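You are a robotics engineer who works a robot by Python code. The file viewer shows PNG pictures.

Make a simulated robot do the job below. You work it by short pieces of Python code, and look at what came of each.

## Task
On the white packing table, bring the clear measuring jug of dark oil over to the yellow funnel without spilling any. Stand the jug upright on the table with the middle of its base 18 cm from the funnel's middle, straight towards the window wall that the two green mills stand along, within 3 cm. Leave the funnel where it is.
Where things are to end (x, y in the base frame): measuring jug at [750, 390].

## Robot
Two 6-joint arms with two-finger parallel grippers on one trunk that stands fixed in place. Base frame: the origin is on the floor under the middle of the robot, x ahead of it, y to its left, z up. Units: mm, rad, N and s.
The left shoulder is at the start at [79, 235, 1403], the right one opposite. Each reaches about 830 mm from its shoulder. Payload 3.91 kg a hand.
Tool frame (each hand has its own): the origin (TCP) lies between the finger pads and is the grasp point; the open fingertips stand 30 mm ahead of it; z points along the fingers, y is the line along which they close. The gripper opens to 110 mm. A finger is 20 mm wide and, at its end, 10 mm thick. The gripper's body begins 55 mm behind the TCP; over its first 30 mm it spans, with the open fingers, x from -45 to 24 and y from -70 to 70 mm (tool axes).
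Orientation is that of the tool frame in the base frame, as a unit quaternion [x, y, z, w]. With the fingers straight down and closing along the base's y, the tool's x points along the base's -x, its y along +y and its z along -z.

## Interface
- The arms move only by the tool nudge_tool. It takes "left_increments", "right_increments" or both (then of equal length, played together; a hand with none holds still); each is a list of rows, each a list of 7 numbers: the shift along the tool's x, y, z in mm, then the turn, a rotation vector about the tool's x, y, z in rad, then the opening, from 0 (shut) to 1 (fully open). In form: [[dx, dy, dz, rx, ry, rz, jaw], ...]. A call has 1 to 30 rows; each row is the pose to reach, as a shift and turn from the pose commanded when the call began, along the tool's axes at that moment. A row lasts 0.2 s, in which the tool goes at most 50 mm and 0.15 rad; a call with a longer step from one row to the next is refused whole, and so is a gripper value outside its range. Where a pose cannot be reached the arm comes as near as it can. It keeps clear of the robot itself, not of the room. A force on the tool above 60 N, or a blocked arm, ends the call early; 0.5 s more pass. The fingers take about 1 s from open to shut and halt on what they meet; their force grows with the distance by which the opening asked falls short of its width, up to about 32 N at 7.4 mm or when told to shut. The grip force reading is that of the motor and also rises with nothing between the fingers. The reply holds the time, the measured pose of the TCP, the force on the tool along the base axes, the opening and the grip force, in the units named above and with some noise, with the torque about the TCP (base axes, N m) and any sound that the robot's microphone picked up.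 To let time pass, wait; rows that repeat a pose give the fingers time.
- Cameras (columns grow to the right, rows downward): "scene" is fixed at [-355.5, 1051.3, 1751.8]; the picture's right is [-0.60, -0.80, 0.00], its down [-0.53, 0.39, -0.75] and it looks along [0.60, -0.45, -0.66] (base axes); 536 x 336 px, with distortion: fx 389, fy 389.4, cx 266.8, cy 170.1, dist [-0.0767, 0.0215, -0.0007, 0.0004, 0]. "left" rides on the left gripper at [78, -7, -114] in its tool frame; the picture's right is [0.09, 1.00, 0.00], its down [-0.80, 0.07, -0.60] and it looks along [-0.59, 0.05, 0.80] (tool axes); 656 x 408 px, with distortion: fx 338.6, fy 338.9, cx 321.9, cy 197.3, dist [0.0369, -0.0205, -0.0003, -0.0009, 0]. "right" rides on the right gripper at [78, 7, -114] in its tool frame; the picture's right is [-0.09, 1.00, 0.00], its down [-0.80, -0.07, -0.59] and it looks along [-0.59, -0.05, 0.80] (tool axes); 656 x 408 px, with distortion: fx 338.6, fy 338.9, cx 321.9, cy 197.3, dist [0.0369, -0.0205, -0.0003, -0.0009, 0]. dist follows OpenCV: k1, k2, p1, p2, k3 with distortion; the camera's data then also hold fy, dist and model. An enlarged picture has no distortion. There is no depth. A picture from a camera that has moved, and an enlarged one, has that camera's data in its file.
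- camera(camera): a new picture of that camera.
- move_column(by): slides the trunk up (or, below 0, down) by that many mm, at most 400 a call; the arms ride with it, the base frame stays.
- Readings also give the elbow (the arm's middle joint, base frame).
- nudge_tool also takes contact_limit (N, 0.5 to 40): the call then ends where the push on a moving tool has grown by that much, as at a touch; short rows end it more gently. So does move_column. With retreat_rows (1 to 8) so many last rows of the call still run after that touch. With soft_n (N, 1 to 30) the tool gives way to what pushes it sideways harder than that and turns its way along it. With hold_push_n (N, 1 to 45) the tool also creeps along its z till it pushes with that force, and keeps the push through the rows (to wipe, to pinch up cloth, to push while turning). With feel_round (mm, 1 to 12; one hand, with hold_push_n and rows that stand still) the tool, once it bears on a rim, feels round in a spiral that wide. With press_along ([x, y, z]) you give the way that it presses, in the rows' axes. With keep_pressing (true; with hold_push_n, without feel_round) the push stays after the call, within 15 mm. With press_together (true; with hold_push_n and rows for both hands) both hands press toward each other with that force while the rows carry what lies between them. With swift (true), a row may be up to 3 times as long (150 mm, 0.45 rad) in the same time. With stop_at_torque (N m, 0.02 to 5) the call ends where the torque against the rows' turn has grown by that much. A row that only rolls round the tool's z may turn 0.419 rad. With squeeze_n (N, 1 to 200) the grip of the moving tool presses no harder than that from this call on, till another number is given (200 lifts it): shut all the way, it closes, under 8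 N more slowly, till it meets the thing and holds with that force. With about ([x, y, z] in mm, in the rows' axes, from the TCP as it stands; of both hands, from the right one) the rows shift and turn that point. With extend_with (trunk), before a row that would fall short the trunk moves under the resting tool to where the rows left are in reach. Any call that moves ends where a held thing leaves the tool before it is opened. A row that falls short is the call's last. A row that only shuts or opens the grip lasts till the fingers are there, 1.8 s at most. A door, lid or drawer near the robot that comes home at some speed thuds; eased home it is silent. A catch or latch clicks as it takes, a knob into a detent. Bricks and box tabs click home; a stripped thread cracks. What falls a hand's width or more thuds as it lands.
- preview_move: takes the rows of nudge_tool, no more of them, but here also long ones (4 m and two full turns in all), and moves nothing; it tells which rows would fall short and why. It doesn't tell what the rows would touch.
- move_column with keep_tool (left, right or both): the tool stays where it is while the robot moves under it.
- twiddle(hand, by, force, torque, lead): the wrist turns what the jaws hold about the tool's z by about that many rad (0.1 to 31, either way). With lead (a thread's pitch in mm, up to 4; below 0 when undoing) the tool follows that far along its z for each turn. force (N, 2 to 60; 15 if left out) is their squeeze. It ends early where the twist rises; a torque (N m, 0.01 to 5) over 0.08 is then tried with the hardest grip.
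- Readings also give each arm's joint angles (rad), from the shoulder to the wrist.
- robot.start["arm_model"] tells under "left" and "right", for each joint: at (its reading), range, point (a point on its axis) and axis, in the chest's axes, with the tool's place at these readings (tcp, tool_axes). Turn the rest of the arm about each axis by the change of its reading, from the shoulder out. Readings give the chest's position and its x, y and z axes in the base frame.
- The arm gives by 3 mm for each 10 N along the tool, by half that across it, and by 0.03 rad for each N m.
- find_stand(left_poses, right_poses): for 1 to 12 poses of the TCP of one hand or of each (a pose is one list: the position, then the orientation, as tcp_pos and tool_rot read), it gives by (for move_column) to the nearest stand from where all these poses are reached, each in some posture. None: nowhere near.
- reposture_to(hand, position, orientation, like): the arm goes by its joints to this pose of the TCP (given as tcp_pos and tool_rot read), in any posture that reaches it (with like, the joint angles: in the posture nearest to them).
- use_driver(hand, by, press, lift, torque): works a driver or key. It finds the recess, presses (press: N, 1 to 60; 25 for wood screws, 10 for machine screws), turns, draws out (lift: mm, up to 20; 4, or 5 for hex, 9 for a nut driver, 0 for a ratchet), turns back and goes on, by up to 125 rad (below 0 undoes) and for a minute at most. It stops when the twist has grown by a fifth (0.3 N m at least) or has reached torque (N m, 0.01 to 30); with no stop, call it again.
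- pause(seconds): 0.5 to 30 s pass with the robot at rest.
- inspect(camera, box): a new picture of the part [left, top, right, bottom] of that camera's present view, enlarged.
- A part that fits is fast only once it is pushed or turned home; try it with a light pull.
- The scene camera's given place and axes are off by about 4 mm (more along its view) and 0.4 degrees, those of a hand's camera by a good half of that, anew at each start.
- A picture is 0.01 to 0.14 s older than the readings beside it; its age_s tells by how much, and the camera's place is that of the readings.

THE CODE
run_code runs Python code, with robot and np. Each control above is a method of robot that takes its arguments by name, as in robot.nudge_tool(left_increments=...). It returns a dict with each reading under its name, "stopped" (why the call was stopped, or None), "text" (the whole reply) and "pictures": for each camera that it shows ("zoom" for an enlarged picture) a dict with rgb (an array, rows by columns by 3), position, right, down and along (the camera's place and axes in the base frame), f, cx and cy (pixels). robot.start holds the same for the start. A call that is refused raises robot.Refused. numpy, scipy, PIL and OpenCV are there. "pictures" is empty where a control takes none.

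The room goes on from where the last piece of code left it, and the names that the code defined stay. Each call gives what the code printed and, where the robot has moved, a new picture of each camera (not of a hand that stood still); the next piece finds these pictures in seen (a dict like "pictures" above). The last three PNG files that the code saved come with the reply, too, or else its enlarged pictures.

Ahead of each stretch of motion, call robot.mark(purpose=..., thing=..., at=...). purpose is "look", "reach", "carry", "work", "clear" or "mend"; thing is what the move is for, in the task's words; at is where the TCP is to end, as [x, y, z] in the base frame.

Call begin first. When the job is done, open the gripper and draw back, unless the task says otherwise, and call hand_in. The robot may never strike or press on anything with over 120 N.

Request:
begin()

```text
The code runs in /workdir/runs/start0.
t: 0.0
left_tcp_pos: [363.8, 458.1, 1021.4]
left_tool_rot: [0.0, 1.0, 0.0, 0.0]
left_force: [-0.1, -0.2, -0.2]
left_wrist_torque: [0.0, -0.01, 0.02]
left_grip_width: 109.8
left_grasp_force: 0.1
left_joint angles: [-0.082, 0.915, 0.0, 1.916, 0.92, -1.7, 0.255]
left_elbow: [76.2, 512.8, 1187.5]
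right_tcp_pos: [596.5, 71.3, 1160.1]
right_tool_rot: [0.001, 1.0, -0.001, -0.001]
right_force: [-0.2, -0.9, 0.6]
right_wrist_torque: [-0.02, 0.02, 0.01]
right_grip_width: 109.9
right_grasp_force: 0.1
right_joint angles: [1.075, -0.372, 0.0, 0.988, -0.073, -2.009, 0.508]
right_elbow: [355.1, -64.0, 1246.2]
trunk travel left (down, up): [-898.0, 42.0]
chest position: [5.7, 4.0, 1402.5]
chest axes: [[1.0, 0.0, -0.0037], [0.0, 1.0, -0.0027], [0.0037, 0.0027, 1.0]]
at 0 s; pictures: scene, right, left
```

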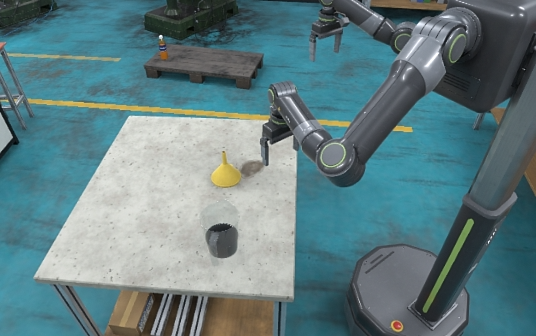

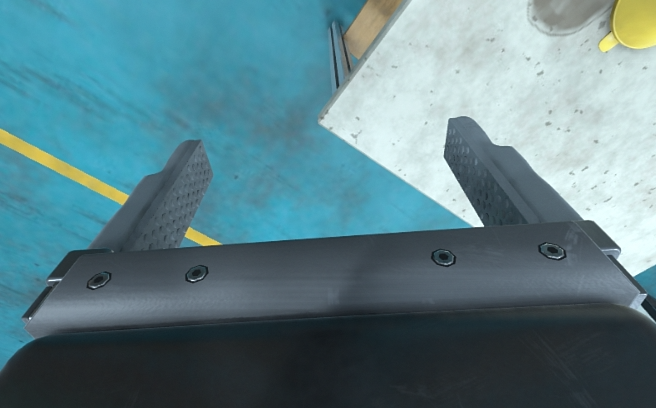

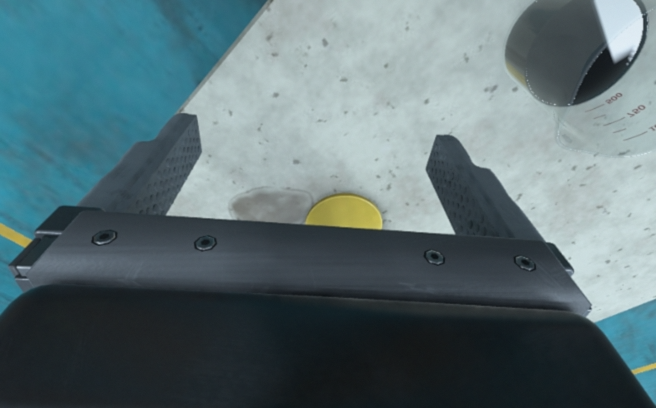

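```python
import cv2, json
from PIL import Image
S=robot.start
print(S.keys())
for k,p in S['pictures'].items():
    print(k,{a:(b if a!='rgb' else b.shape) for a,b in p.items()})
print(S['arm_model'])
z1=robot.inspect(camera='scene',box=[180,185,270,275])
z2=robot.inspect(camera='scene',box=[185,135,275,205])
z3=robot.inspect(camera='left',box=[470,0,656,170])
for z in (z1,z2,z3):
    print(z['text']); p=z['pictures']['zoom']; print({a:(b if a!='rgb' else b.shape) for a,b in p.items()})
```

```text
dict_keys(['stopped', 'text', 't', 'left_tcp_pos', 'left_tool_rot', 'left_force', 'left_wrist_torque', 'left_grip_width', 'left_grasp_force', 'left_joint angles', 'left_elbow', 'right_tcp_pos', 'right_tool_rot', 'right_force', 'right_wrist_torque', 'right_grip_width', 'right_grasp_force', 'right_joint angles', 'right_elbow', 'trunk travel left (down, up)', 'chest position', 'chest axes', 'pictures', 'arm_model'])
scene {'position': array([-355.5, 1051.3, 1751.8]), 'right': array([-0.5966, -0.8026,  0.    ]), 'down': array([-0.5291,  0.3933, -0.7519]), 'along': array([ 0.6034, -0.4485, -0.6593]), 'f': 389.0, 'cx': 266.8, 'cy': 170.1, 'fy': 389.4, 'dist': array([-0.0767,  0.0215, -0.0007,  0.0004,  0.    ]), 'model': 'radial', 'age_s': 0.067, 'rgb': (336, 536, 3)}
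right {'position': array([ 519.4,   78.4, 1273.5]), 'right': array([ 8.800e-02,  9.961e-01, -7.000e-04]), 'down': array([ 0.8017, -0.0705,  0.5936]), 'along': array([ 0.5913, -0.0528, -0.8047]), 'f': 338.6, 'cx': 321.9, 'cy': 197.3, 'fy': 338.9, 'dist': array([ 0.0369, -0.0205, -0.0003, -0.0009,  0.    ]), 'model': 'radial', 'age_s': 0.051, 'rgb': (408, 656, 3)}
left {'position': array([ 287.6,  452.7, 1135.9]), 'right': array([-0.0886,  0.996 , -0.0018]), 'down': array([0.802 , 0.0724, 0.5929]), 'along': array([ 0.5906,  0.0512, -0.8053]), 'f': 338.6, 'cx': 321.9, 'cy': 197.3, 'fy': 338.9, 'dist': array([ 0.0369, -0.0205, -0.0003, -0.0009,  0.    ]), 'model': 'radial', 'age_s': 0.021, 'rgb': (408, 656, 3)}
{'left': {'at': [-0.08221, 0.91455, 0.0, 1.91707, 0.92049, -1.70047, 0.25395], 'range': [[-1.15192, 2.96706], [-0.40143, 2.56563], [0.0, 0.0], [0.03491, 2.51327], [-2.86234, 2.86234], [-2.00713, 2.00713], [-3.00197, 3.00197]], 'point': [[74.9, 161.3, 0.9], [73.4, 231.2, 1.1], [66.9, 314.5, -62.5], [71.5, 509.3, -212.4], [166.1, 501.2, -211.8], [355.2, 451.9, -185.4], [355.5, 452.1, -240.4]], 'axis': [[0.0009, -0.9682, -0.25], [0.9969, 0.0205, -0.0759], [0.0, 0.0, 0.0], [-0.0478, -0.6085, -0.7921], [-0.9589, 0.2499, -0.1341], [-0.2514, -0.9679, -0.0056], [-0.0061, -0.0042, 1.0]], 'slides': [False, False, False, False, False, False, False], 'tcp': [356.4, 452.7, -375.4], 'tool_axes': [[-1.0, 0.0002, -0.0061], [0.0001, 1.0, 0.0042], [0.0061, 0.0042, -1.0]]}, 'right': {'at': [1.07495, -0.37176, 0.0, 0.98838, -0.074, -2.00852, 0.50841], 'range': [[-1.15192, 2.96706], [-0.40143, 2.56563], [0.0, 0.0], [0.03491, 2.51327], [-2.86234, 2.86234], [-2.00713, 2.00713], [-3.00197, 3.00197]], 'point': [[74.9, -168.7, 0.0], [90.1, -236.5, 8.7], [165.3, -187.2, -45.4], [350.4, -67.7, -154.4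], [430.4, -21.6, -132.5], [586.0, 64.9, -47.6], [586.4, 65.1, -102.6]], 'axis': [[-0.0009, -0.9696, 0.2448], [-0.4726, -0.2153, -0.8546], [0.0, 0.0, 0.0], [0.5125, -0.856, -0.0677], [0.789, 0.4383, 0.4305], [0.4861, -0.8739, -0.001], [0.006, 0.0045, -1.0]], 'slides': [False, False, False, False, False, False, False], 'tcp': [587.2, 65.7, -237.6], 'tool_axes': [[-1.0, 0.0009, -0.006], [0.0009, 1.0, 0.0045], [0.006, 0.0045, -1.0]]}}
3.65 times; it has an f, cx and cy of its own
{'position': array([-355.5, 1051.3, 1751.8]), 'right': array([-0.5966, -0.8026,  0.    ]), 'down': array([-0.5291,  0.3933, -0.7519]), 'along': array([ 0.6034, -0.4485, -0.6593]), 'f': 1419.0, 'cx': 422.1, 'cy': -54.5, 'age_s': 0.067, 'rgb': (332, 536, 3)}
4.72 times; it has an f, cx and cy of its own
{'position': array([-355.5, 1051.3, 1751.8]), 'right': array([-0.5966, -0.8026,  0.    ]), 'down': array([-0.5291,  0.3933, -0.7519]), 'along': array([ 0.6034, -0.4485, -0.6593]), 'f': 1837.8, 'cx': 442.5, 'cy': 166.2, 'age_s': 0.067, 'rgb': (332, 536, 3)}
2.45 times; it has an f, cx and cy of its own
{'position': array([ 287.6,  452.7, 1135.9]), 'right': array([-0.0886,  0.996 , -0.0018]), 'down': array([0.802 , 0.0724, 0.5929]), 'along': array([ 0.5906,  0.0512, -0.8053]), 'f': 830.3, 'cx': -165.7, 'cy': 477.2, 'age_s': 0.021, 'rgb': (412, 656, 3)}
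at 0 s; pictures: 002_zoom.png, 003_zoom.png, 004_zoom.png
```

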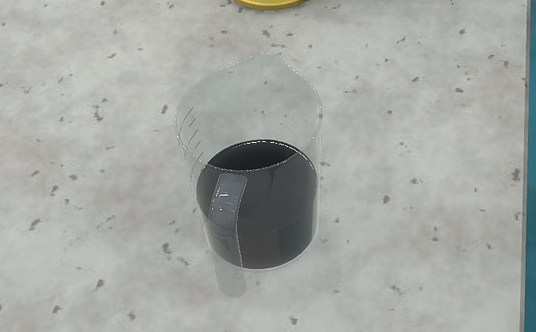

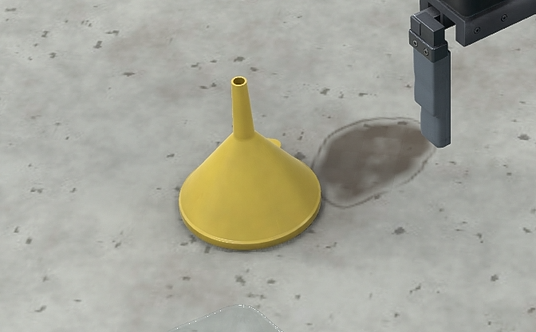

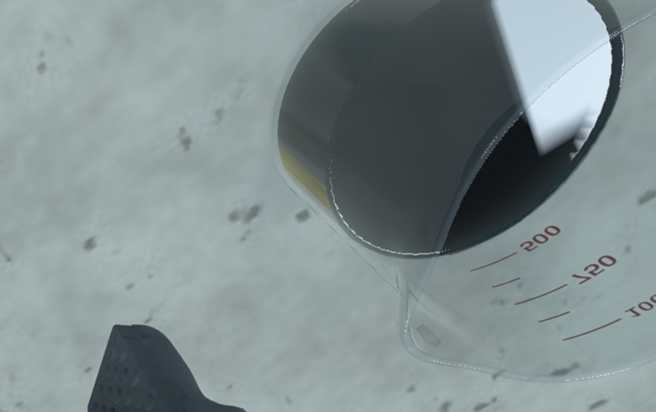

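```python
def ray(p,u,v):
    K=np.array([[p['f'],0,p['cx']],[0,p.get('fy',p['f']),p['cy']],[0,0,1]],float)
    d=np.array(p.get('dist',np.zeros(5)),float)
    n=cv2.undistortPoints(np.array([[[u,v]]],float),K,d)[0,0]
    r=n[0]*np.array(p['right'])+n[1]*np.array(p['down'])+np.array(p['along'])
    return np.array(p['position'],float), r/np.linalg.norm(r)
def proj(p,X):
    X=np.atleast_2d(np.array(X,float))-p['position']
    c=np.stack([X@p['right'],X@p['down'],X@p['along']],1)
    K=np.array([[p['f'],0,p['cx']],[0,p.get('fy',p['f']),p['cy']],[0,0,1]],float)
    d=np.array(p.get('dist',np.zeros(5)),float)
    return cv2.projectPoints(c,np.zeros(3),np.zeros(3),K,d)[0][:,0]
def onz(p,u,v,z):
    o,r=ray(p,u,v); return o+r*(z-o[2])/r[2]
def tri(*obs):
    A=np.zeros((3,3));b=np.zeros(3);R=[]
    for p,u,v in obs:
        o,r=ray(p,u,v);M=np.eye(3)-np.outer(r,r);A+=M;b+=M@o;R.append((o,M))
    X=np.linalg.solve(A,b)
    return X,[np.linalg.norm(M@(X-o)) for o,M in R]
np.set_printoptions(precision=1,suppress=True)
P=S['pictures']
Z1,Z2,Z3=[z['pictures']['zoom'] for z in (z1,z2,z3)]
z4=robot.inspect(camera='right',box=[560,0,656,70]); Z4=z4['pictures']['zoom']
z5=robot.inspect(camera='left',box=[290,175,400,245]); Z5=z5['pictures']['zoom']
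z6=robot.inspect(camera='scene',box=[192,196,250,268]); Z6=z6['pictures']['zoom']
for z in (Z4,Z5,Z6): print({a:(b if a!='rgb' else b.shape) for a,b in z.items()})
```

```text
{'position': array([ 519.4,   78.4, 1273.5]), 'right': array([ 0.1,  1. , -0. ]), 'down': array([ 0.8, -0.1,  0.6]), 'along': array([ 0.6, -0.1, -0.8]), 'f': 2006.0, 'cx': -1329.1, 'cy': 1153.0, 'age_s': 0.051, 'rgb': (412, 656, 3)}
{'position': array([ 287.6,  452.7, 1135.9]), 'right': array([-0.1,  1. , -0. ]), 'down': array([0.8, 0.1, 0.6]), 'along': array([ 0.6,  0.1, -0.8]), 'f': 1994.2, 'cx': 192.0, 'cy': 130.9, 'age_s': 0.021, 'rgb': (412, 656, 3)}
{'position': array([-355.5, 1051.3, 1751.8]), 'right': array([-0.6, -0.8,  0. ]), 'down': array([-0.5,  0.4, -0.8]), 'along': array([ 0.6, -0.4, -0.7]), 'f': 1772.9, 'cx': 478.1, 'cy': -118.0, 'age_s': 0.067, 'rgb': (332, 536, 3)}
at 0 s; pictures: 005_zoom.png, 006_zoom.png, 007_zoom.png
```

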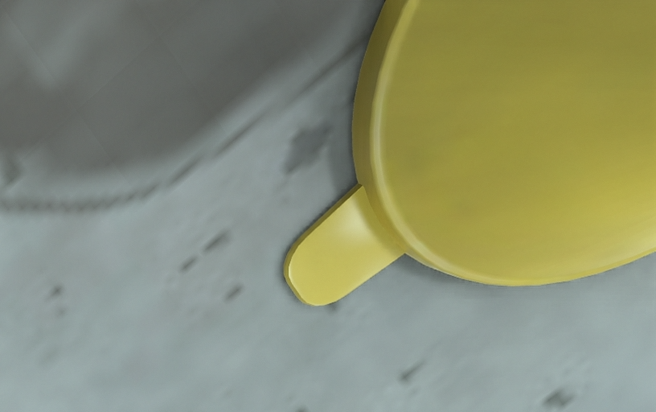

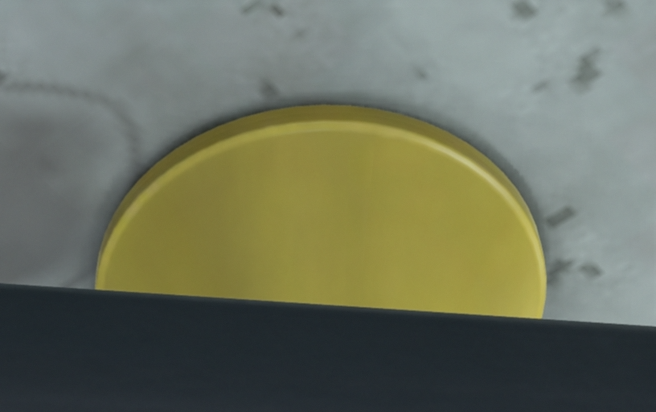

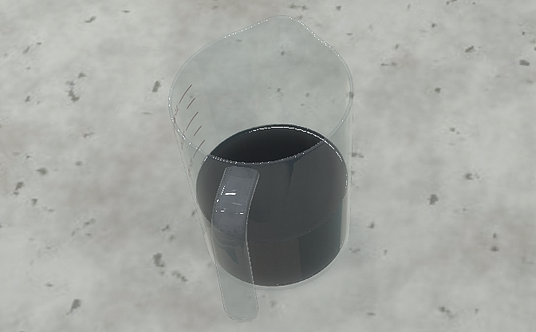

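```python
np.set_printoptions(precision=2,suppress=True)
print('tab',tri((Z4,297,292),(Z2,277,141)))
print('spout',tri((Z3,408,352),(Z6,285,16)))
def ortho(p,z,x0,x1,y0,y1,res=1.0):
    xs=np.arange(x1,x0,-res); ys=np.arange(y1,y0,-res)
    X,Y=np.meshgrid(xs,ys,indexing='ij')
    uv=proj(p,np.stack([X.ravel(),Y.ravel(),np.full(X.size,z)],1)).reshape(X.shape+(2,)).astype(np.float32)
    return cv2.remap(p['rgb'],uv[...,0],uv[...,1],cv2.INTER_LINEAR)
def hp(im):
    g=cv2.cvtColor(im,cv2.COLOR_RGB2GRAY).astype(np.float32)
    return cv2.GaussianBlur(g,(0,0),1.2)-cv2.GaussianBlur(g,(0,0),6)
z7=robot.inspect(camera='scene',box=[160,150,320,260]); Z7=z7['pictures']['zoom']
for z in (740,760,780,800):
    print(z,'funnel',onz(Z2,250,204,z), onz(Z5,97,280,z),onz(Z5,546,280,z),onz(Z5,320,104,z))
    print('  corners',[onz(P['scene'],u,v,z) for u,v in ((130,116),(35,277),(294,297))],onz(P['right'],319,122,z))
```

```text
tab (array([673.56, 462.94, 750.67]), [np.float64(3.2570009780358675), np.float64(3.2570009780358746)])
spout (array([399.97, 652.68, 890.29]), [np.float64(0.38270644065894216), np.float64(0.3827064406589403)])
740 funnel [626.67 516.97 740.  ] [628.29 457.47 740.  ] [617.74 574.09 740.  ] [567.02 508.26 740.  ]
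  corners [array([1270.26,  652.43,  740.  ]), array([ 595.72, 1233.48,  740.  ]), array([ 76.8 , 631.95, 740.  ])] [754.59  52.4  740.  ]
760 funnel [607.26 527.53 760.  ] [611.08 457.23 760.  ] [601.06 567.95 760.  ] [552.9  505.45 760.  ]
  corners [array([1238.13,  660.31,  760.  ]), array([ 576.92, 1229.88,  760.  ]), array([ 68.26, 640.23, 760.  ])] [745.77  53.37 760.  ]
780 funnel [587.85 538.09 780.  ] [593.87 456.99 780.  ] [584.38 561.82 780.  ] [538.79 502.65 780.  ]
  corners [array([1205.99,  668.19,  780.  ]), array([ 558.12, 1226.28,  780.  ]), array([ 59.71, 648.52, 780.  ])] [736.96  54.35 780.  ]
800 funnel [568.43 548.66 800.  ] [576.66 456.75 800.  ] [567.7  555.69 800.  ] [524.67 499.84 800.  ]
  corners [array([1173.86,  676.08,  800.  ]), array([ 539.32, 1222.68,  800.  ]), array([ 51.17, 656.81, 800.  ])] [728.14  55.32 800.  ]
at 0 s; pictures: 008_zoom.png
```

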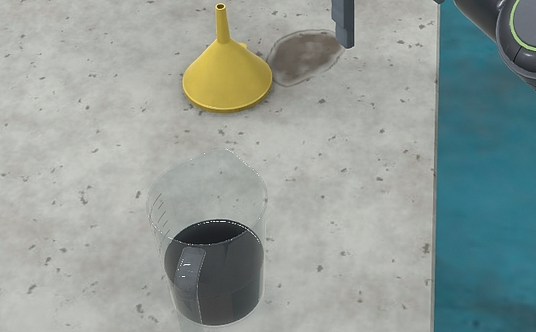

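```python
z8=robot.inspect(camera='scene',box=[130,105,310,215]); Z8=z8['pictures']['zoom']
for z in (730,740,750,760):
    a=hp(ortho(Z7,z,380,560,380,600)); b=hp(ortho(P['left'],z,380,560,380,600))
    sub=b[25:-70,25:-70]
    m=cv2.matchTemplate(a,sub,cv2.TM_CCOEFF_NORMED); i=np.unravel_index(m.argmax(),m.shape)
    a=hp(ortho(Z8,z,660,900,200,500)); b=hp(ortho(P['right'],z,660,900,200,500))
    sub=b[110:-25,25:-80]
    m2=cv2.matchTemplate(a,sub,cv2.TM_CCOEFF_NORMED); i2=np.unravel_index(m2.argmax(),m2.shape)
    print(z,np.array(i)-25,m.max(),np.array(i2)-[110,25],m2.max())
ims=[ortho(p,745,250,950,250,850,1.5) for p in (P['scene'],P['left'],P['right'])]
Image.fromarray(np.hstack(ims)).save('o.png')
```

```text
730 [-11   8] 0.8711123 [-14  22] 0.1847923
740 [-7  1] 0.92140836 [-6  9] 0.22235617
750 [-4 -6] 0.90547293 [ 1 -3] 0.2815696
760 [ -1 -14] 0.8379174 [-106   75] 0.3856934
at 0 s; pictures: o.png
```

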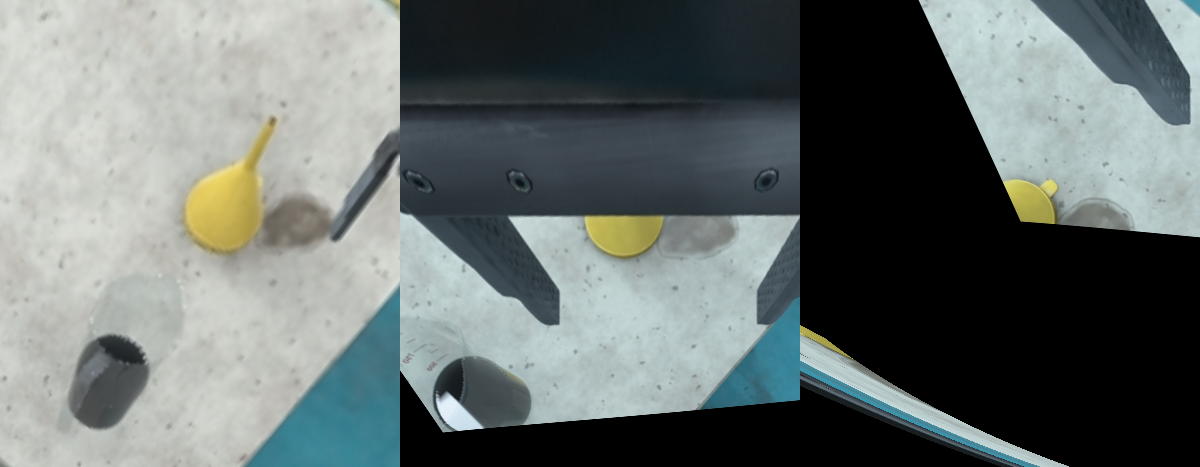

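```python
def enh(p,name,sc=2,crop=None):
    im=p['rgb']
    if crop: im=im[crop[1]:crop[3],crop[0]:crop[2]]
    lab=cv2.cvtColor(im,cv2.COLOR_RGB2LAB)
    lab[...,0]=cv2.createCLAHE(3.0,(3,3)).apply(lab[...,0])
    im=cv2.resize(cv2.cvtColor(lab,cv2.COLOR_LAB2RGB),None,fx=sc,fy=sc,interpolation=cv2.INTER_CUBIC)
    Image.fromarray(im).save(name)
ZA=robot.inspect(camera='scene',box=[180,216,260,272])['pictures']['zoom']
ZB=robot.inspect(camera='scene',box=[180,190,260,246])['pictures']['zoom']
enh(ZA,'a.png',3,(100,0,440,332)); enh(ZB,'b.png',3,(100,0,440,332)); enh(Z3,'c.png',2)
for z in (ZA,ZB): print(z['f'],z['cx'],z['cy'])
```

```text
2269.5 543.5 -267.9
2283.3 544.4 -116.7
at 0 s; pictures: a.png, b.png, c.png
```

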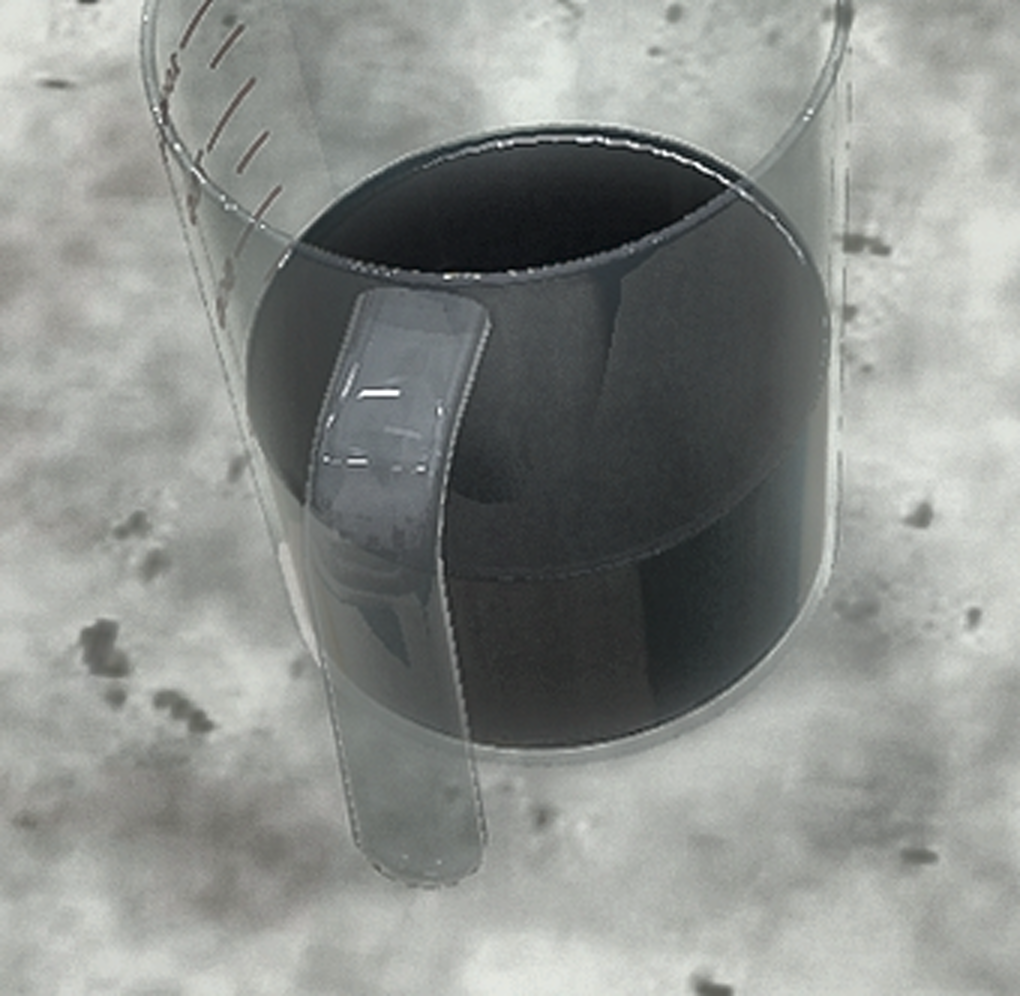

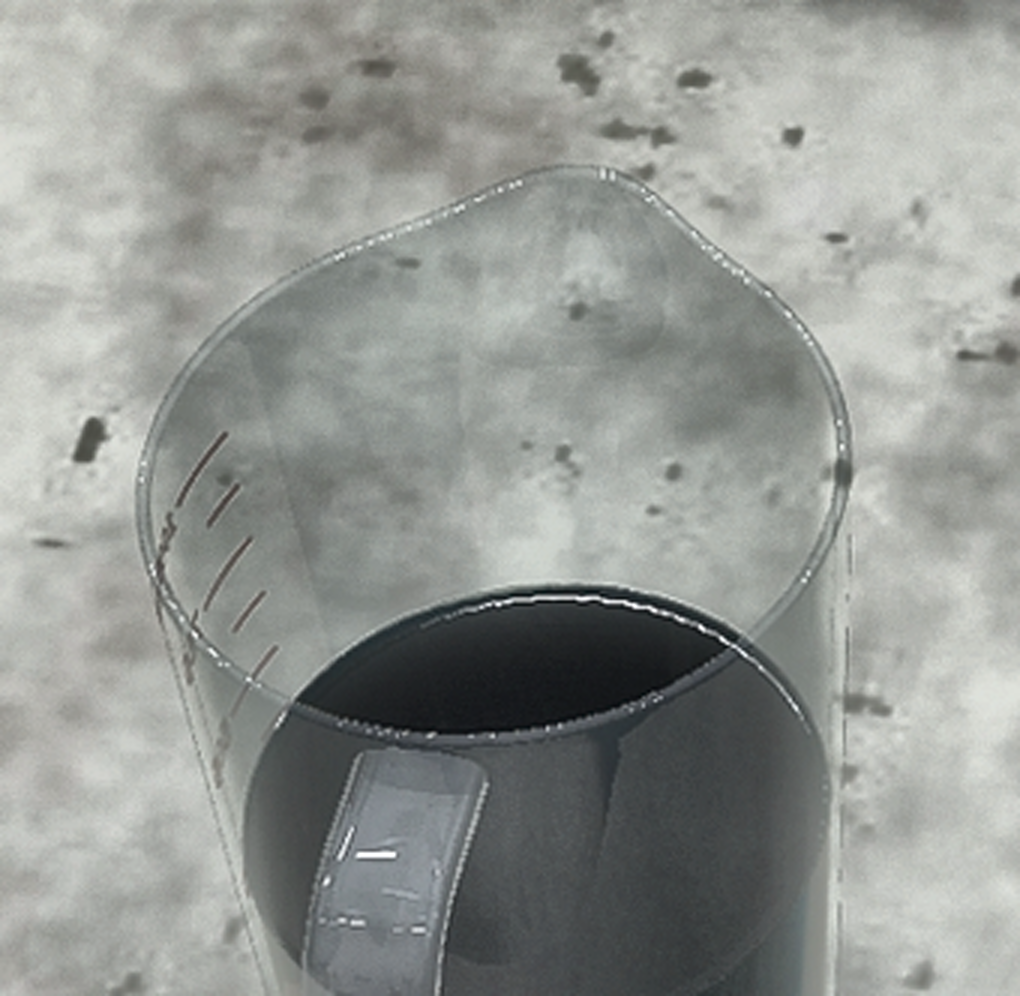

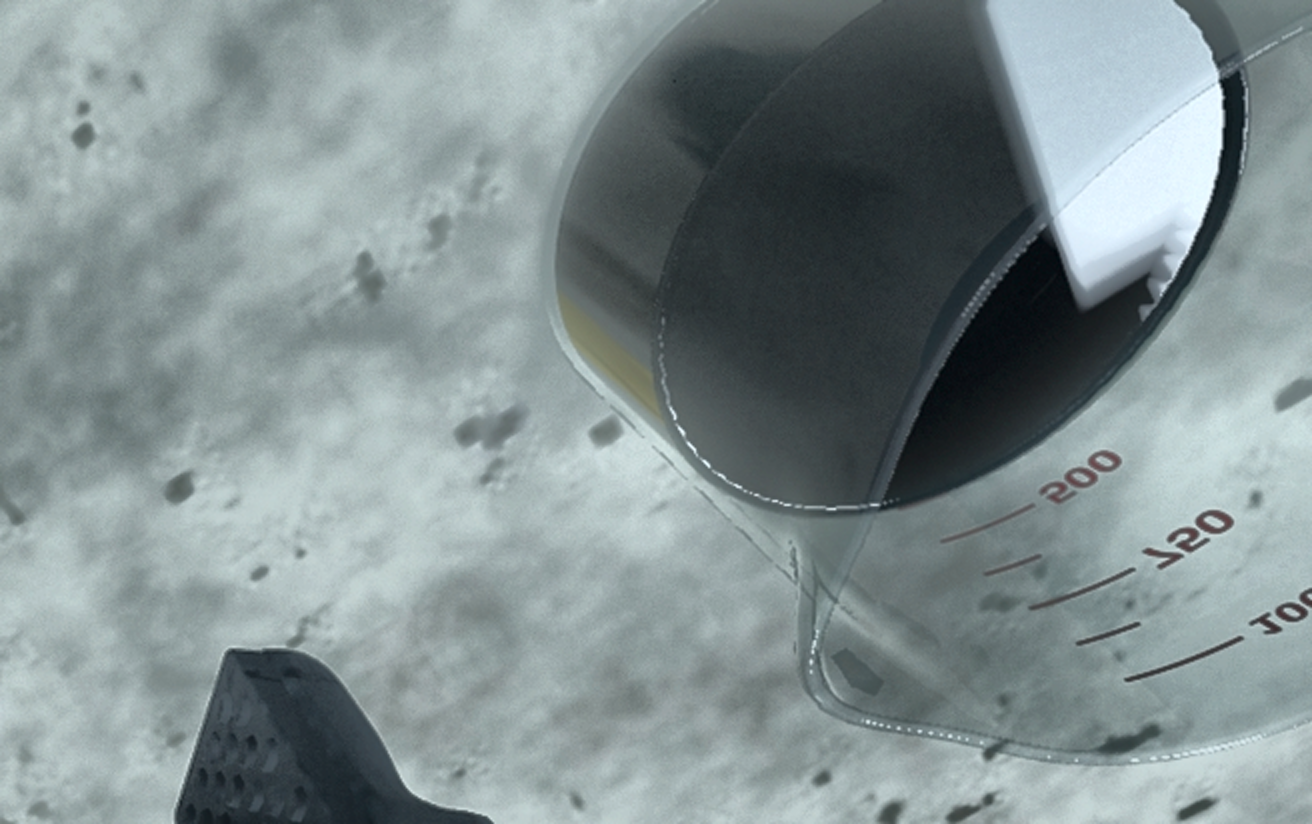

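```python
from scipy.optimize import least_squares
A=lambda u,v:(ZA,100+(u+.5)/3-.5,(v+.5)/3-.5)
B=lambda u,v:(ZB,100+(u+.5)/3-.5,(v+.5)/3-.5)
C=lambda u,v:(Z3,(u+.5)/2-.5,(v+.5)/2-.5)
rimS=[B(*q) for q in [(143,480),(160,580),(220,662),(330,722),(440,738),(560,730),(660,697),(740,645),(806,578),(843,470),(825,365),(180,385),(260,300)]]
rimL=[C(*q) for q in [(1300,32),(1220,78),(1120,152),(1030,232),(965,315),(905,425),(1150,758),(1260,737)]]
oilS=[A(*q) for q in [(247,370),(290,250),(400,160),(560,124),(700,155),(800,240),(831,330),(700,535),(560,577),(460,575)]]
oilL=[C(*q) for q in [(653,360),(700,185),(790,75),(700,470),(830,516),(980,475),(1130,360),(1220,230),(1250,110)]]
baseS=[A(*q) for q in [(540,768),(650,750),(750,695),(820,612),(480,764)]]
baseL=[C(*q) for q in [(543,260),(565,160),(620,75),(690,8),(550,320)]]
def fit(obs,z=None,z0=800):
    def f(q):
        zz=q[3] if z is None else z
        return [np.linalg.norm(onz(*o,zz)[:2]-q[:2])-q[2] for o in obs]
    r=least_squares(f,[355,705,55]+([z0] if z is None else []))
    return r.x,np.abs(r.fun).max()
print('rim',fit(rimS+rimL,z0=890),fit(rimS,890),fit(rimL,890))
print('oil',fit(oilS+oilL),fit(oilS,795),fit(oilL,795))
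print('base',fit(baseS+baseL,z0=745),fit(baseS,745),fit(baseL,745))
print('spout',onz(*B(595,170),890),onz(*C(820,700),890))
print('handle root',onz(*A(425,295),884),onz(*A(360,292),884),onz(*A(490,315),884))
```

```text
rim (array([350.94, 701.45,  58.54, 887.88]), np.float64(2.2399596206852763)) (array([350.23, 702.38,  58.68]), np.float64(0.3554193958493812)) (array([347.7 , 700.66,  58.45]), np.float64(0.4004188842967267))
oil (array([348.82, 701.13,  51.17, 801.11]), np.float64(2.347871193042195)) (array([354.87, 699.89,  51.86]), np.float64(0.7710509084095207)) (array([347.4 , 704.98,  52.26]), np.float64(0.6354542071762239))
base (array([349.06, 700.75,  48.09, 742.97]), np.float64(0.8511798963864265)) (array([352.18, 701.43,  51.68]), np.float64(0.10716896865331194)) (array([347.93, 698.7 ,  47.26]), np.float64(0.22960490118390453))
spout [399.71 651.75 890.  ] [398.85 652.8  890.  ]
handle root [308.84 741.96 884.  ] [315.72 750.16 884.  ] [298.93 735.62 884.  ]
at 0 s; pictures: none, as the robot has not moved
```

```python
from scipy.spatial.transform import Rotation as Rot, Slerp
cS=fit(rimS,888)[0][:2]; print(cS)
sp=onz(*B(597,170),888)[:2]; hr=onz(*A(425,298),881)[:2]
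print('angles',np.degrees(np.arctan2(*(cS-sp)[::-1])),np.degrees(np.arctan2(*(hr-cS)[::-1])),np.linalg.norm(hr-cS))
L=[(358,295),(335,375),(315,440),(306,500),(307,560),(322,660),(340,760),(356,845)]
Rr=[(491,318),(470,390),(450,460),(441,520),(442,580),(456,670),(474,770),(486,855)]
def onplane(o,c,ang,off):
    e=np.array([np.cos(ang),np.sin(ang),0]); n=np.array([-e[1],e[0],0]); p,r=ray(*o); c3=np.r_[c,0]
    X=p+r*((off-(p-c3)@n)/(r@n)); return ((X-c3)@e,X[2])
for a in (134,135,136,137):
  for w in (11.2,):
    print(a,w,'L',np.array([onplane(A(*q),cS,np.radians(a),-w) for q in L]).round().tolist())
    print(a,w,'R',np.array([onplane(A(*q),cS,np.radians(a),w) for q in Rr]).round().tolist())
def Rdown(deg):
    a=np.radians(deg); x=np.array([np.cos(a),np.sin(a),0]); z=np.array([0,0,-1.]); return Rot.from_matrix(np.stack([x,np.cross(z,x),z],1))
def pose(c,deg,r,z):
    a=np.radians(deg); return [c[0]+r*np.cos(a),c[1]+r*np.sin(a),z]+Rdown(deg).as_quat().tolist()
J=np.array([349,701.]); G=np.array([750,390.])
for deg in (135,150,160,175,193):
    r=robot.find_stand(left_poses=[pose(J,135,92,845),pose(J,135,92,945),pose(G,deg,92,845),pose(G,deg,92,945)])
    print(deg,r['text'])
print(robot.find_stand(left_poses=[pose(J,135,92,845),pose(J,135,92,945)])['text'])
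```

```text
[351.87 701.57]
angles 134.0583396498999 136.1534769514047 57.226288912540575
134 11.2 L [[53.0, 874.0], [67.0, 871.0], [80.0, 870.0], [87.0, 864.0], [91.0, 852.0], [91.0, 826.0], [90.0, 797.0], [89.0, 772.0]]
134 11.2 R [[52.0, 872.0], [66.0, 870.0], [79.0, 869.0], [87.0, 863.0], [90.0, 851.0], [90.0, 826.0], [88.0, 796.0], [88.0, 772.0]]
135 11.2 L [[55.0, 877.0], [70.0, 875.0], [83.0, 874.0], [91.0, 869.0], [95.0, 858.0], [95.0, 832.0], [94.0, 803.0], [93.0, 778.0]]
135 11.2 R [[55.0, 875.0], [70.0, 874.0], [83.0, 874.0], [91.0, 868.0], [95.0, 857.0], [94.0, 832.0], [92.0, 802.0], [92.0, 778.0]]
136 11.2 L [[57.0, 880.0], [73.0, 879.0], [87.0, 879.0], [95.0, 874.0], [99.0, 864.0], [99.0, 838.0], [98.0, 809.0], [97.0, 784.0]]
136 11.2 R [[58.0, 879.0], [73.0, 879.0], [88.0, 879.0], [96.0, 874.0], [100.0, 863.0], [99.0, 839.0], [97.0, 809.0], [97.0, 785.0]]
137 11.2 L [[60.0, 884.0], [77.0, 884.0], [91.0, 885.0], [99.0, 880.0], [103.0, 870.0], [104.0, 844.0], [103.0, 816.0], [102.0, 791.0]]
137 11.2 R [[62.0, 883.0], [78.0, 884.0], [93.0, 885.0], [101.0, 881.0], [105.0, 870.0], [104.0, 846.0], [102.0, 816.0], [102.0, 792.0]]
135 by: None
150 by: None
160 by: None
175 by: None
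193 by: None
by: -200.0
at 0 s; pictures: scene
```

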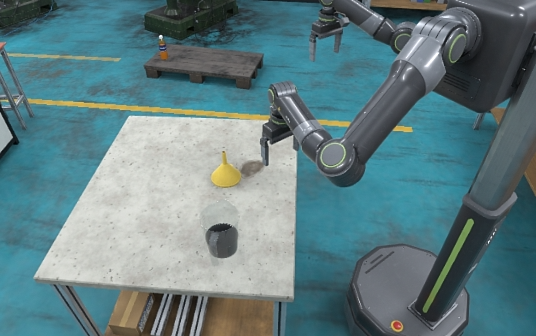

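```python
M=S['arm_model']['left']
at=np.array(M['at']);rng=np.array(M['range']);pts=np.array(M['point']);axs=np.array(M['axis'])
chest0=np.array(S['chest position']);CA=np.array(S['chest axes']).T
TA=np.array(M['tool_axes']).T
def fk(q,dz=0,all=False):
    R=np.eye(3);t=np.zeros(3);js=[]
    for i in range(7):
        js.append(R@pts[i]+t)
        if i==2: continue
        Ri=Rot.from_rotvec(axs[i]/np.linalg.norm(axs[i])*(q[i]-at[i])).as_matrix()
        t=R@(pts[i]-Ri@pts[i])+t; R=R@Ri
    o=chest0+[0,0,dz]
    p=o+CA@(R@M['tcp']+t); Rt=CA@R@TA
    if all: return p,Rt,[o+CA@j for j in js]
    return p,Rt
print(fk(at))
idx=[0,1,3,4,5,6]
def ik(p,R,dz,q0=at):
    def f(x):
        q=np.zeros(7);q[idx]=x;a,b=fk(q,dz)
        return np.r_[a-p,200*Rot.from_matrix(b@R.T).as_rotvec()]
    r=least_squares(f,np.clip(q0[idx],rng[idx,0]+1e-3,rng[idx,1]-1e-3),bounds=(rng[idx,0],rng[idx,1]),max_nfev=60)
    q=np.zeros(7);q[idx]=r.x
    return q,np.linalg.norm(r.fun)
def Rg(deg,tilt):
    # tilt>0: wrist leans outwards from the jug (towards tool +x)
    return Rdown(deg)*Rot.from_rotvec([0,-np.radians(tilt),0])
print(Rg(136,15).as_matrix())
for tilt in (0,10,20):
  for dz in (-200,-280,-360):
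    print('tilt',tilt,'dz',dz)
    for nm,c,deg,z in (('pick',J,136,845),('hover',J,136,945),('place',G,193,845),('placeup',G,193,885)):
        q,e=ik(np.array(pose(c,deg,95,z)[:3]),Rg(deg,tilt).as_matrix(),dz)
        print('   ',nm,q,round(e,1),fk(q,dz,True)[2][3])
```

```text
(array([ 360.71,  455.69, 1024.56]), array([[-1.,  0.,  0.],
       [ 0.,  1.,  0.],
       [-0.,  0., -1.]]))
[[-0.69  0.69  0.19]
 [ 0.67  0.72 -0.18]
 [-0.26  0.   -0.97]]
tilt 0 dz -200
    pick [-0.12  1.31  0.    0.91  1.44 -1.32 -1.46] 0.0 [  77.31  573.42 1110.45]
    hover [-0.35  1.59  0.    1.05  1.78 -1.3  -1.4 ] 0.0 [  66.26  585.41 1209.67]
    place [ 0.86  0.41  0.    0.81  0.35 -1.69  0.15] 0.0 [ 368.76  338.47 1017.89]
    placeup [ 0.88  0.43  0.    0.9   0.37 -1.8   0.17] 0.0 [ 371.82  344.86 1026.09]
tilt 0 dz -280
    pick [-0.29  1.53  0.    1.03  1.69 -1.31 -1.4 ] 0.0 [  65.56  585.11 1106.89]
    hover [-0.63  1.87  0.    0.99  2.2  -1.27 -1.53] 8.5 [  97.12  572.41 1215.05]
    place [ 0.91  0.45  0.    0.96  0.39 -1.9   0.19] 0.0 [377.54 350.11 958.5 ]
    placeup [ 0.96  0.48  0.    1.    0.41 -1.99  0.2 ] 0.0 [385.   354.19 974.49]
tilt 0 dz -360
    pick [-0.7   1.87  0.    1.03  2.23 -1.19 -1.52] 3.8 [  96.35  572.67 1134.03]
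    hover [-0.34  1.87  0.    0.85  2.03 -1.58 -1.53] 17.4 [  99.75  571.03 1140.39]
    place [ 1.02  0.5   0.    0.98  0.44 -2.01  0.2 ] 12.8 [394.87 357.02 916.89]
    placeup [ 1.12  0.52  0.    0.89  0.44 -2.01  0.18] 28.0 [407.9  355.47 948.56]
tilt 10 dz -200
    pick [-0.11  1.3   0.    0.78  1.64 -1.31 -1.63] 0.0 [  79.34  573.2  1109.63]
    hover [-0.36  1.58  0.    0.95  1.98 -1.3  -1.56] 0.0 [  63.42  585.37 1204.43]
    place [ 0.73  0.41  0.    1.05  0.34 -1.63  0.2 ] 0.0 [338.76 347.13 984.77]
    placeup [ 0.76  0.43  0.    1.12  0.36 -1.73  0.22] 0.0 [344.94 353.8  995.4 ]
tilt 10 dz -280
    pick [-0.3   1.52  0.    0.93  1.89 -1.31 -1.56] 0.0 [  63.48  584.84 1103.05]
    hover [-0.73  1.87  0.    0.9   2.48 -1.27 -1.71] 6.2 [  96.02  572.76 1213.62]
    place [ 0.8   0.46  0.    1.18  0.39 -1.83  0.24] 0.0 [353.33 359.64 929.31]
    placeup [ 0.85  0.49  0.    1.21  0.41 -1.91  0.25] 0.0 [363.22 364.46 946.24]
tilt 10 dz -360
    pick [-0.79  1.87  0.    0.94  2.52 -1.19 -1.72] 1.5 [  95.17  573.01 1132.69]
    hover [-0.44  1.87  0.    0.74  2.27 -1.58 -1.66] 15.3 [  99.24  571.39 1138.91]
    place [ 0.91  0.51  0.    1.23  0.43 -1.99  0.27] 0.0 [374.01 368.03 886.02]
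    placeup [ 0.97  0.54  0.    1.23  0.47 -2.01  0.27] 12.0 [382.37 373.65 906.39]
tilt 20 dz -200
    pick [-0.04  1.28  0.    0.6   1.79 -1.38 -1.82] 0.0 [  92.06  570.68 1101.46]
    hover [-0.31  1.53  0.    0.82  2.11 -1.37 -1.71] 0.0 [  64.01  585.07 1187.4 ]
    place [ 0.63  0.4   0.    1.22  0.3  -1.52  0.24] 0.0 [310.57 351.95 959.26]
    placeup [ 0.66  0.43  0.    1.29  0.33 -1.62  0.26] 0.0 [318.71 359.41 970.51]
tilt 20 dz -280
    pick [-0.25  1.47  0.    0.79  2.04 -1.37 -1.71] 0.0 [  66.1   583.81 1088.44]
    hover [-0.86  1.87  0.    0.83  2.78 -1.3  -1.88] 0.2 [  94.42  573.19 1211.94]
    place [ 0.71  0.46  0.    1.35  0.36 -1.72  0.27] 0.0 [329.02 366.25 904.76]
    placeup [ 0.76  0.49  0.    1.38  0.39 -1.81  0.29] 0.0 [340.86 372.19 921.89]
tilt 20 dz -360
    pick [-0.55  1.72  0.    0.85  2.43 -1.34 -1.75] 0.0 [  70.55  581.91 1092.91]
    hover [-0.57  1.87  0.    0.66  2.55 -1.59 -1.79] 10.5 [  98.23  571.93 1136.73]
    place [ 0.82  0.52  0.    1.41  0.42 -1.89  0.3 ] 0.0 [353.63 376.92 861.76]
    placeup [ 0.89  0.54  0.    1.41  0.44 -1.97  0.31] 0.0 [366.75 380.16 884.23]
at 0 s; pictures: none, as the robot has not moved
```

```python
def poseT(c,deg,r,z,tilt):
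    return pose(c,deg,r,z)[:3]+Rg(deg,tilt).as_quat().tolist()
for tilt in (0,5,10):
  for deg in (180,193):
    r=robot.find_stand(left_poses=[poseT(J,136,93,846,tilt),poseT(J,136,100,945,tilt),poseT(G,deg,93,846,tilt),poseT(G,deg,93,890,tilt),poseT(G,deg,150,950,tilt)])
    print(tilt,deg,r['text'])
F=np.array([619,515.])
o,r=ray(Z2,239,80); t=((F-o[:2])@r[:2])/(r[:2]@r[:2]); print('funnel tip',o+t*r)
fl=[(Z5,*q) for q in [(110,222),(160,160),(240,116),(320,104),(400,113),(480,155),(525,210)]]
fr=[(Z4,*q) for q in [(385,2),(365,50),(353,110),(356,170)]]
fs=[(Z2,*q) for q in [(190,228),(220,246),(250,250),(285,243),(312,225)]]
print(fit(fl,744),fit(fs,744),fit(fl+fr+fs,z0=744))
```

```text
0 180 by: None
0 193 by: None
5 180 by: None
5 193 by: None
10 180 by: -200.0
10 193 by: -200.0
funnel tip [621.36 519.34 873.77]
(array([-924076.1 , -113673.87,  931679.07]), np.float64(19.48257025994826)) (array([-413232.67,  284750.95,  502019.21]), np.float64(13.892983289377298)) (array([-439227.06,   48497.04,  442472.81,     682.71]), np.float64(47.163226056378335))
at 0 s; pictures: scene
```

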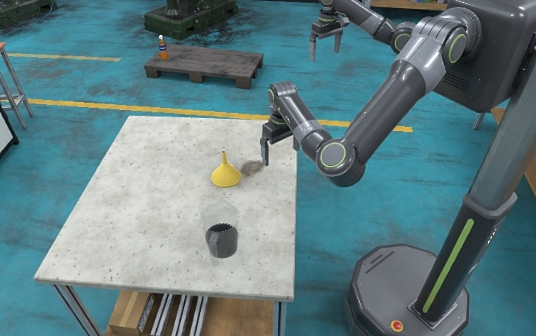

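```python
def fit(obs,z=None,z0=800,c0=(355,705)):
    def f(q):
        zz=q[3] if z is None else z
        return [np.linalg.norm(onz(*o,zz)[:2]-q[:2])-q[2] for o in obs]
    r=least_squares(f,[c0[0],c0[1],55]+([z0] if z is None else []))
    return r.x,np.abs(r.fun).max()
print(fit(fl,744,c0=F),fit(fs,744,c0=F),fit(fl+fr+fs,z0=744,c0=F))
for tilt in (0,5,8):
    for nm,ps in dict(pick=poseT(J,136,93,846,tilt),hov=poseT(J,136,100,945,tilt),pl=poseT(G,193,93,846,tilt),up=poseT(G,193,93,890,tilt),ret=poseT(G,193,150,950,tilt)).items():
        print(tilt,nm,robot.find_stand(left_poses=[ps])['text'],robot.find_stand(left_poses=[ps,poseT(J,136,93,846,tilt)])['text'])
```

```text
(array([620.19, 514.09,  56.46]), np.float64(0.22529498553417682)) (array([624.52, 515.36,  57.47]), np.float64(0.20556029661943143)) (array([617.14, 516.32,  57.17, 750.36]), np.float64(3.0686469165734067))
0 pick by: -300.0 by: -300.0
0 hov by: -200.0 by: -200.0
0 pl by: -300.0 by: -300.0
0 up by: -200.0 by: -200.0
0 ret by: -100.0 by: None
5 pick by: -300.0 by: -300.0
5 hov by: -200.0 by: -200.0
5 pl by: -300.0 by: -300.0
5 up by: -300.0 by: -300.0
5 ret by: -100.0 by: None
8 pick by: -300.0 by: -300.0
8 hov by: -200.0 by: -200.0
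8 pl by: -300.0 by: -300.0
8 up by: -300.0 by: -300.0
8 ret by: -100.0 by: None
at 0 s; pictures: scene
```

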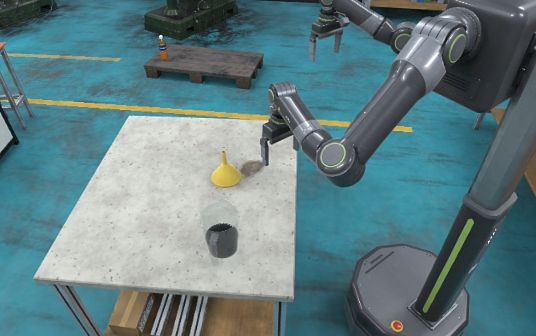

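```python
F=np.array([620,515.])
def carry_xy(J,G,n=400):
    # smooth curve in polar coordinates round the funnel, on the robot's side
    from scipy.interpolate import CubicSpline
    W=np.array([J,[415,560],[490,410],[615,345],G])
    d=np.r_[0,np.cumsum(np.linalg.norm(np.diff(W,axis=0),axis=1))]
    xy=CubicSpline(d,W,bc_type='natural')(np.linspace(0,d[-1],n))
    s=np.r_[0,np.cumsum(np.linalg.norm(np.diff(xy,axis=0),axis=1))]
    return xy,s
xy,s=carry_xy(J,G); print(s[-1],np.linalg.norm(xy-F,axis=1).min())
for tilt,dz in ((5,-160),(5,-190),(5,-220)):
    print(tilt,dz); q=at
    for u in np.linspace(0,1,9):
        c=[np.interp(u*s[-1],s,xy[:,k]) for k in (0,1)]; deg=136+57*u; z=846 if u in (0,1) else 890
        q,e=ik(np.array(pose(c,deg,93,z)[:3]),Rg(deg,tilt).as_matrix(),dz,q); print('  ',q,round(e,1),fk(q,dz,True)[2][3])
print(ik(np.array(pose(J,136,97,1021)[:3]),Rg(136,5).as_matrix(),0))
for dz in (-50,-100,-150,-190): print(dz,ik(np.array(S['left_tcp_pos']),Rdown(180).as_matrix(),dz))
```

```text
612.9585331376366 166.10586112923417
5 -160
   [-0.04  1.22  0.    0.75  1.44 -1.29 -1.6 ] 0.0 [  92.23  563.61 1120.47]
   [-0.31  1.38  0.    1.28  1.56 -1.19 -1.05] 0.0 [  49.03  578.17 1176.49]
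   [-0.31  1.35  0.    1.58  1.42 -1.2  -0.61] 0.0 [  45.56  576.48 1169.73]
   [-0.21  1.22  0.    1.81  1.2  -1.37 -0.23] 0.0 [  54.67  563.19 1121.38]
   [-0.03  0.95  0.    1.93  0.97 -1.67  0.02] 0.0 [  93.02  519.22 1037.47]
   [ 0.18  0.65  0.    1.89  0.71 -1.91  0.11] 0.0 [161.64 444.73 972.86]
   [ 0.38  0.46  0.    1.7   0.49 -1.96  0.14] 0.0 [232.91 381.89 960.92]
   [ 0.58  0.41  0.    1.37  0.4  -1.86  0.17] 0.0 [295.74 356.54 988.97]
   [ 0.79  0.38  0.    0.81  0.33 -1.54  0.15] 0.0 [ 354.02  335.64 1036.87]
5 -190
   [-0.1   1.29  0.    0.84  1.52 -1.3  -1.55] 0.0 [  80.19  571.48 1113.57]
   [-0.38  1.48  0.    1.32  1.68 -1.15 -1.04] 0.0 [  49.78  583.43 1184.4 ]
   [-0.38  1.48  0.    1.62  1.54 -1.13 -0.59] 0.0 [  49.76  583.39 1183.99]
   [-0.24  1.33  0.    1.85  1.3  -1.33 -0.18] 0.0 [  57.59  575.17 1129.94]
   [-0.01  1.03  0.    1.98  1.06 -1.68  0.08] 0.0 [  98.16  535.16 1031.96]
   [ 0.22  0.7   0.    1.94  0.78 -1.97  0.17] 0.0 [171.86 458.21 957.12]
   [ 0.41  0.5   0.    1.75  0.56 -2.01  0.18] 5.2 [239.75 394.28 941.39]
   [ 0.61  0.43  0.    1.42  0.43 -1.94  0.19] 0.0 [303.63 362.48 968.44]
   [ 0.8   0.4   0.    0.9   0.34 -1.64  0.17] 0.0 [ 354.57  341.24 1010.35]
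5 -220
   [-0.17  1.36  0.    0.9   1.6  -1.31 -1.51] 0.0 [  71.78  577.87 1109.11]
   [-0.49  1.62  0.    1.36  1.84 -1.08 -1.05] 0.0 [  57.18  584.58 1201.33]
   [-0.5   1.66  0.    1.65  1.71 -1.01 -0.6 ] 0.0 [  63.56  583.94 1214.32]
   [-0.27  1.47  0.    1.88  1.41 -1.26 -0.15] 0.0 [  62.56  583.53 1146.99]
   [ 0.01  1.12  0.    2.02  1.15 -1.68  0.14] 0.0 [ 103.4   549.8  1029.51]
   [ 0.26  0.76  0.    1.98  0.87 -2.01  0.23] 1.2 [181.6  472.64 944.11]
   [ 0.42  0.56  0.    1.79  0.66 -2.01  0.24] 16.2 [241.85 412.83 924.34]
   [ 0.64  0.45  0.    1.46  0.46 -2.01  0.21] 0.5 [312.43 368.31 949.45]
   [ 0.81  0.42  0.    0.97  0.36 -1.72  0.18] 0.0 [357.25 346.29 986.49]
(array([-0.07,  1.25,  0.  ,  0.78,  1.48, -1.3 , -1.59]), np.float64(3.173718609124699e-13))
-50 (array([-0.05,  1.05,  0.  ,  1.98,  1.07, -1.72,  0.34]), np.float64(2.1929035280800827e-13))
-100 (array([-0.03,  1.21,  0.  ,  2.04,  1.23, -1.71,  0.44]), np.float64(8.229853339114815e-14))
-150 (array([-0.  ,  1.39,  0.  ,  2.08,  1.41, -1.66,  0.5 ]), np.float64(3.088577593614782e-13))
-190 (array([ 0.02,  1.55,  0.  ,  2.09,  1.56, -1.6 ,  0.52]), np.float64(1.1796104594862083e-13))
at 0 s; pictures: none, as the robot has not moved
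```

```python
for tilt,dz in ((8,-155),):
    print(tilt,dz); q=at
    for u in np.linspace(0,1,9):
        c=[np.interp(u*s[-1],s,xy[:,k]) for k in (0,1)]; deg=136+57*u; z=846 if u in (0,1) else 884
        q,e=ik(np.array(pose(c,deg,93,z)[:3]),Rg(deg,tilt).as_matrix(),dz,q); print('  ',q,round(e,1),fk(q,dz,True)[2][3])
def rows_from(p0,R0,plist):
    return [list(map(float,np.r_[R0.inv().apply(np.array(p)-p0),(R0.inv()*R).as_rotvec(),j])) for p,R,j in plist]
def cur(r): return np.array(r['left_tcp_pos']),Rot.from_quat(r['left_tool_rot'])
mj=lambda t:10*t**3-15*t**4+6*t**5
ss=lambda t:3*t*t-2*t**3
p0,R0=cur(S)
pH=np.array(pose(J,136,95,1003)[:3]); RH=Rg(136,8)
sl=Slerp([0,1],Rot.concatenate([R0,RH])); N=13
pl=[(p0+(pH-p0)*ss(t),sl(ss(t)),1-0.4*ss(t)) for t in np.arange(1,N+1)/N]
rows=rows_from(p0,R0,pl)
print(pH, robot.preview_move(left_increments=rows)['text'])
```

```text
8 -155
   [-0.02  1.2   0.    0.69  1.49 -1.29 -1.67] 0.0 [  97.05  562.03 1121.79]
   [-0.31  1.35  0.    1.25  1.6  -1.16 -1.11] 0.0 [  46.52  576.12 1172.67]
   [-0.33  1.33  0.    1.56  1.44 -1.13 -0.65] 0.0 [  40.28  574.69 1169.04]
   [-0.25  1.21  0.    1.8   1.21 -1.28 -0.25] 0.0 [  46.7   561.74 1124.29]
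   [-0.07  0.94  0.    1.93  0.95 -1.58  0.  ] 0.0 [  81.34  518.67 1041.36]
   [ 0.14  0.65  0.    1.9   0.69 -1.83  0.1 ] 0.0 [148.24 444.68 974.35]
   [ 0.34  0.45  0.    1.71  0.47 -1.89  0.13] 0.0 [220.39 381.52 959.65]
   [ 0.54  0.4   0.    1.4   0.38 -1.8   0.17] 0.0 [284.78 356.27 985.46]
   [ 0.75  0.38  0.    0.87  0.32 -1.51  0.16] 0.0 [ 344.05  337.13 1030.81]
[ 280.66  766.99 1003.  ] every row is in reach
at 0 s; pictures: scene
```

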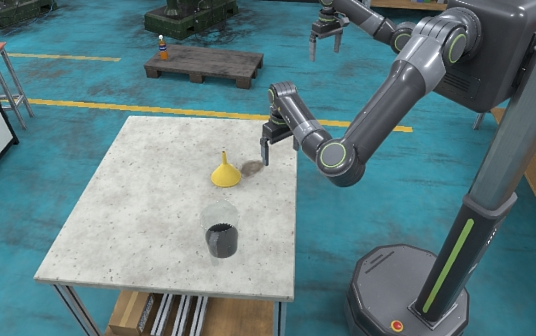

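```python
robot.mark(purpose='reach',thing='measuring jug',at=[282,766,847])
r1=robot.nudge_tool(left_increments=rows); print(r1['text'])
```

```text
t: 3.1
left_tcp_pos: [280.6, 768.2, 1002.1]
left_tool_rot: [0.374, 0.925, -0.027, 0.064]
left_force: [0.3, -1.1, -0.1]
left_wrist_torque: [-0.01, -0.02, -0.04]
left_grip_width: 66.5
left_grasp_force: 0.1
left_joint angles: [-0.063, 1.225, 0.0, 0.733, 1.525, -1.279, -1.646]
left_elbow: [89.7, 565.1, 1281.3]
right_tcp_pos: [596.4, 70.9, 1160.3]
right_tool_rot: [0.001, 1.0, -0.001, -0.001]
right_force: [-0.4, -0.3, -0.2]
right_wrist_torque: [-0.06, -0.02, 0.02]
right_grip_width: 109.9
right_grasp_force: 0.0
right_joint angles: [1.073, -0.37, 0.0, 0.991, -0.073, -2.012, 0.506]
right_elbow: [356.2, -65.7, 1248.0]
left joints allow a turn about the tool's z of: [1.222, -4.538]
trunk travel left (down, up): [-898.0, 42.0]
chest position: [4.6, 5.0, 1403.0]
chest axes: [[1.0, 0.0, -0.0035], [0.0, 1.0, -0.0036], [0.0035, 0.0036, 1.0]]
at 3 s; pictures: scene, left
```

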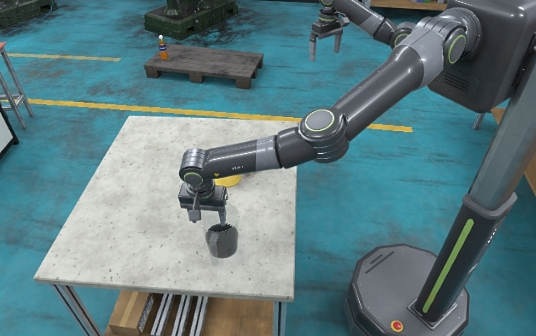

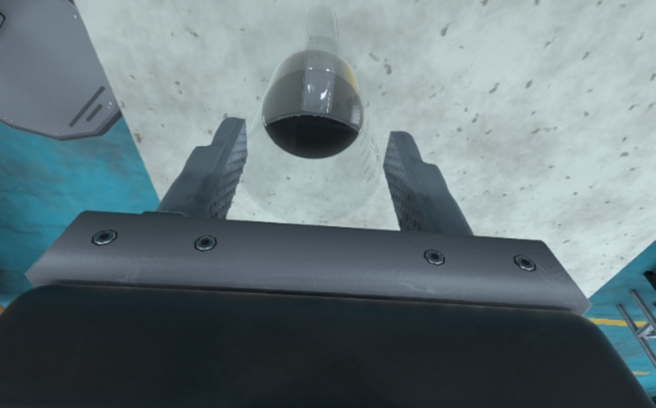

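```python
PL1=seen['left']
ZC=robot.inspect(camera='left',box=[240,0,390,130])['pictures']['zoom']
ZD=robot.inspect(camera='left',box=[220,0,410,235])['pictures']['zoom']
enh(ZC,'a.png',3,(130,0,530,412)); enh(ZD,'b.png',3,(160,0,500,412))
for z in (ZC,ZD): print({a:(b if a!='rgb' else b.shape) for a,b in z.items()})
```

```text
{'position': array([ 209.5,  827.5, 1105.1]), 'right': array([ 0.63,  0.78, -0.01]), 'down': array([ 0.56, -0.44,  0.7 ]), 'along': array([ 0.54, -0.45, -0.71]), 'f': 1087.9, 'cx': 349.8, 'cy': 626.6, 'age_s': 0.04, 'rgb': (412, 656, 3)}
{'position': array([ 209.5,  827.5, 1105.1]), 'right': array([ 0.63,  0.78, -0.01]), 'down': array([ 0.56, -0.44,  0.7 ]), 'along': array([ 0.54, -0.45, -0.71]), 'f': 599.1, 'cx': 339.8, 'cy': 344.9, 'age_s': 0.04, 'rgb': (412, 656, 3)}
at 3 s; pictures: a.png, b.png
```

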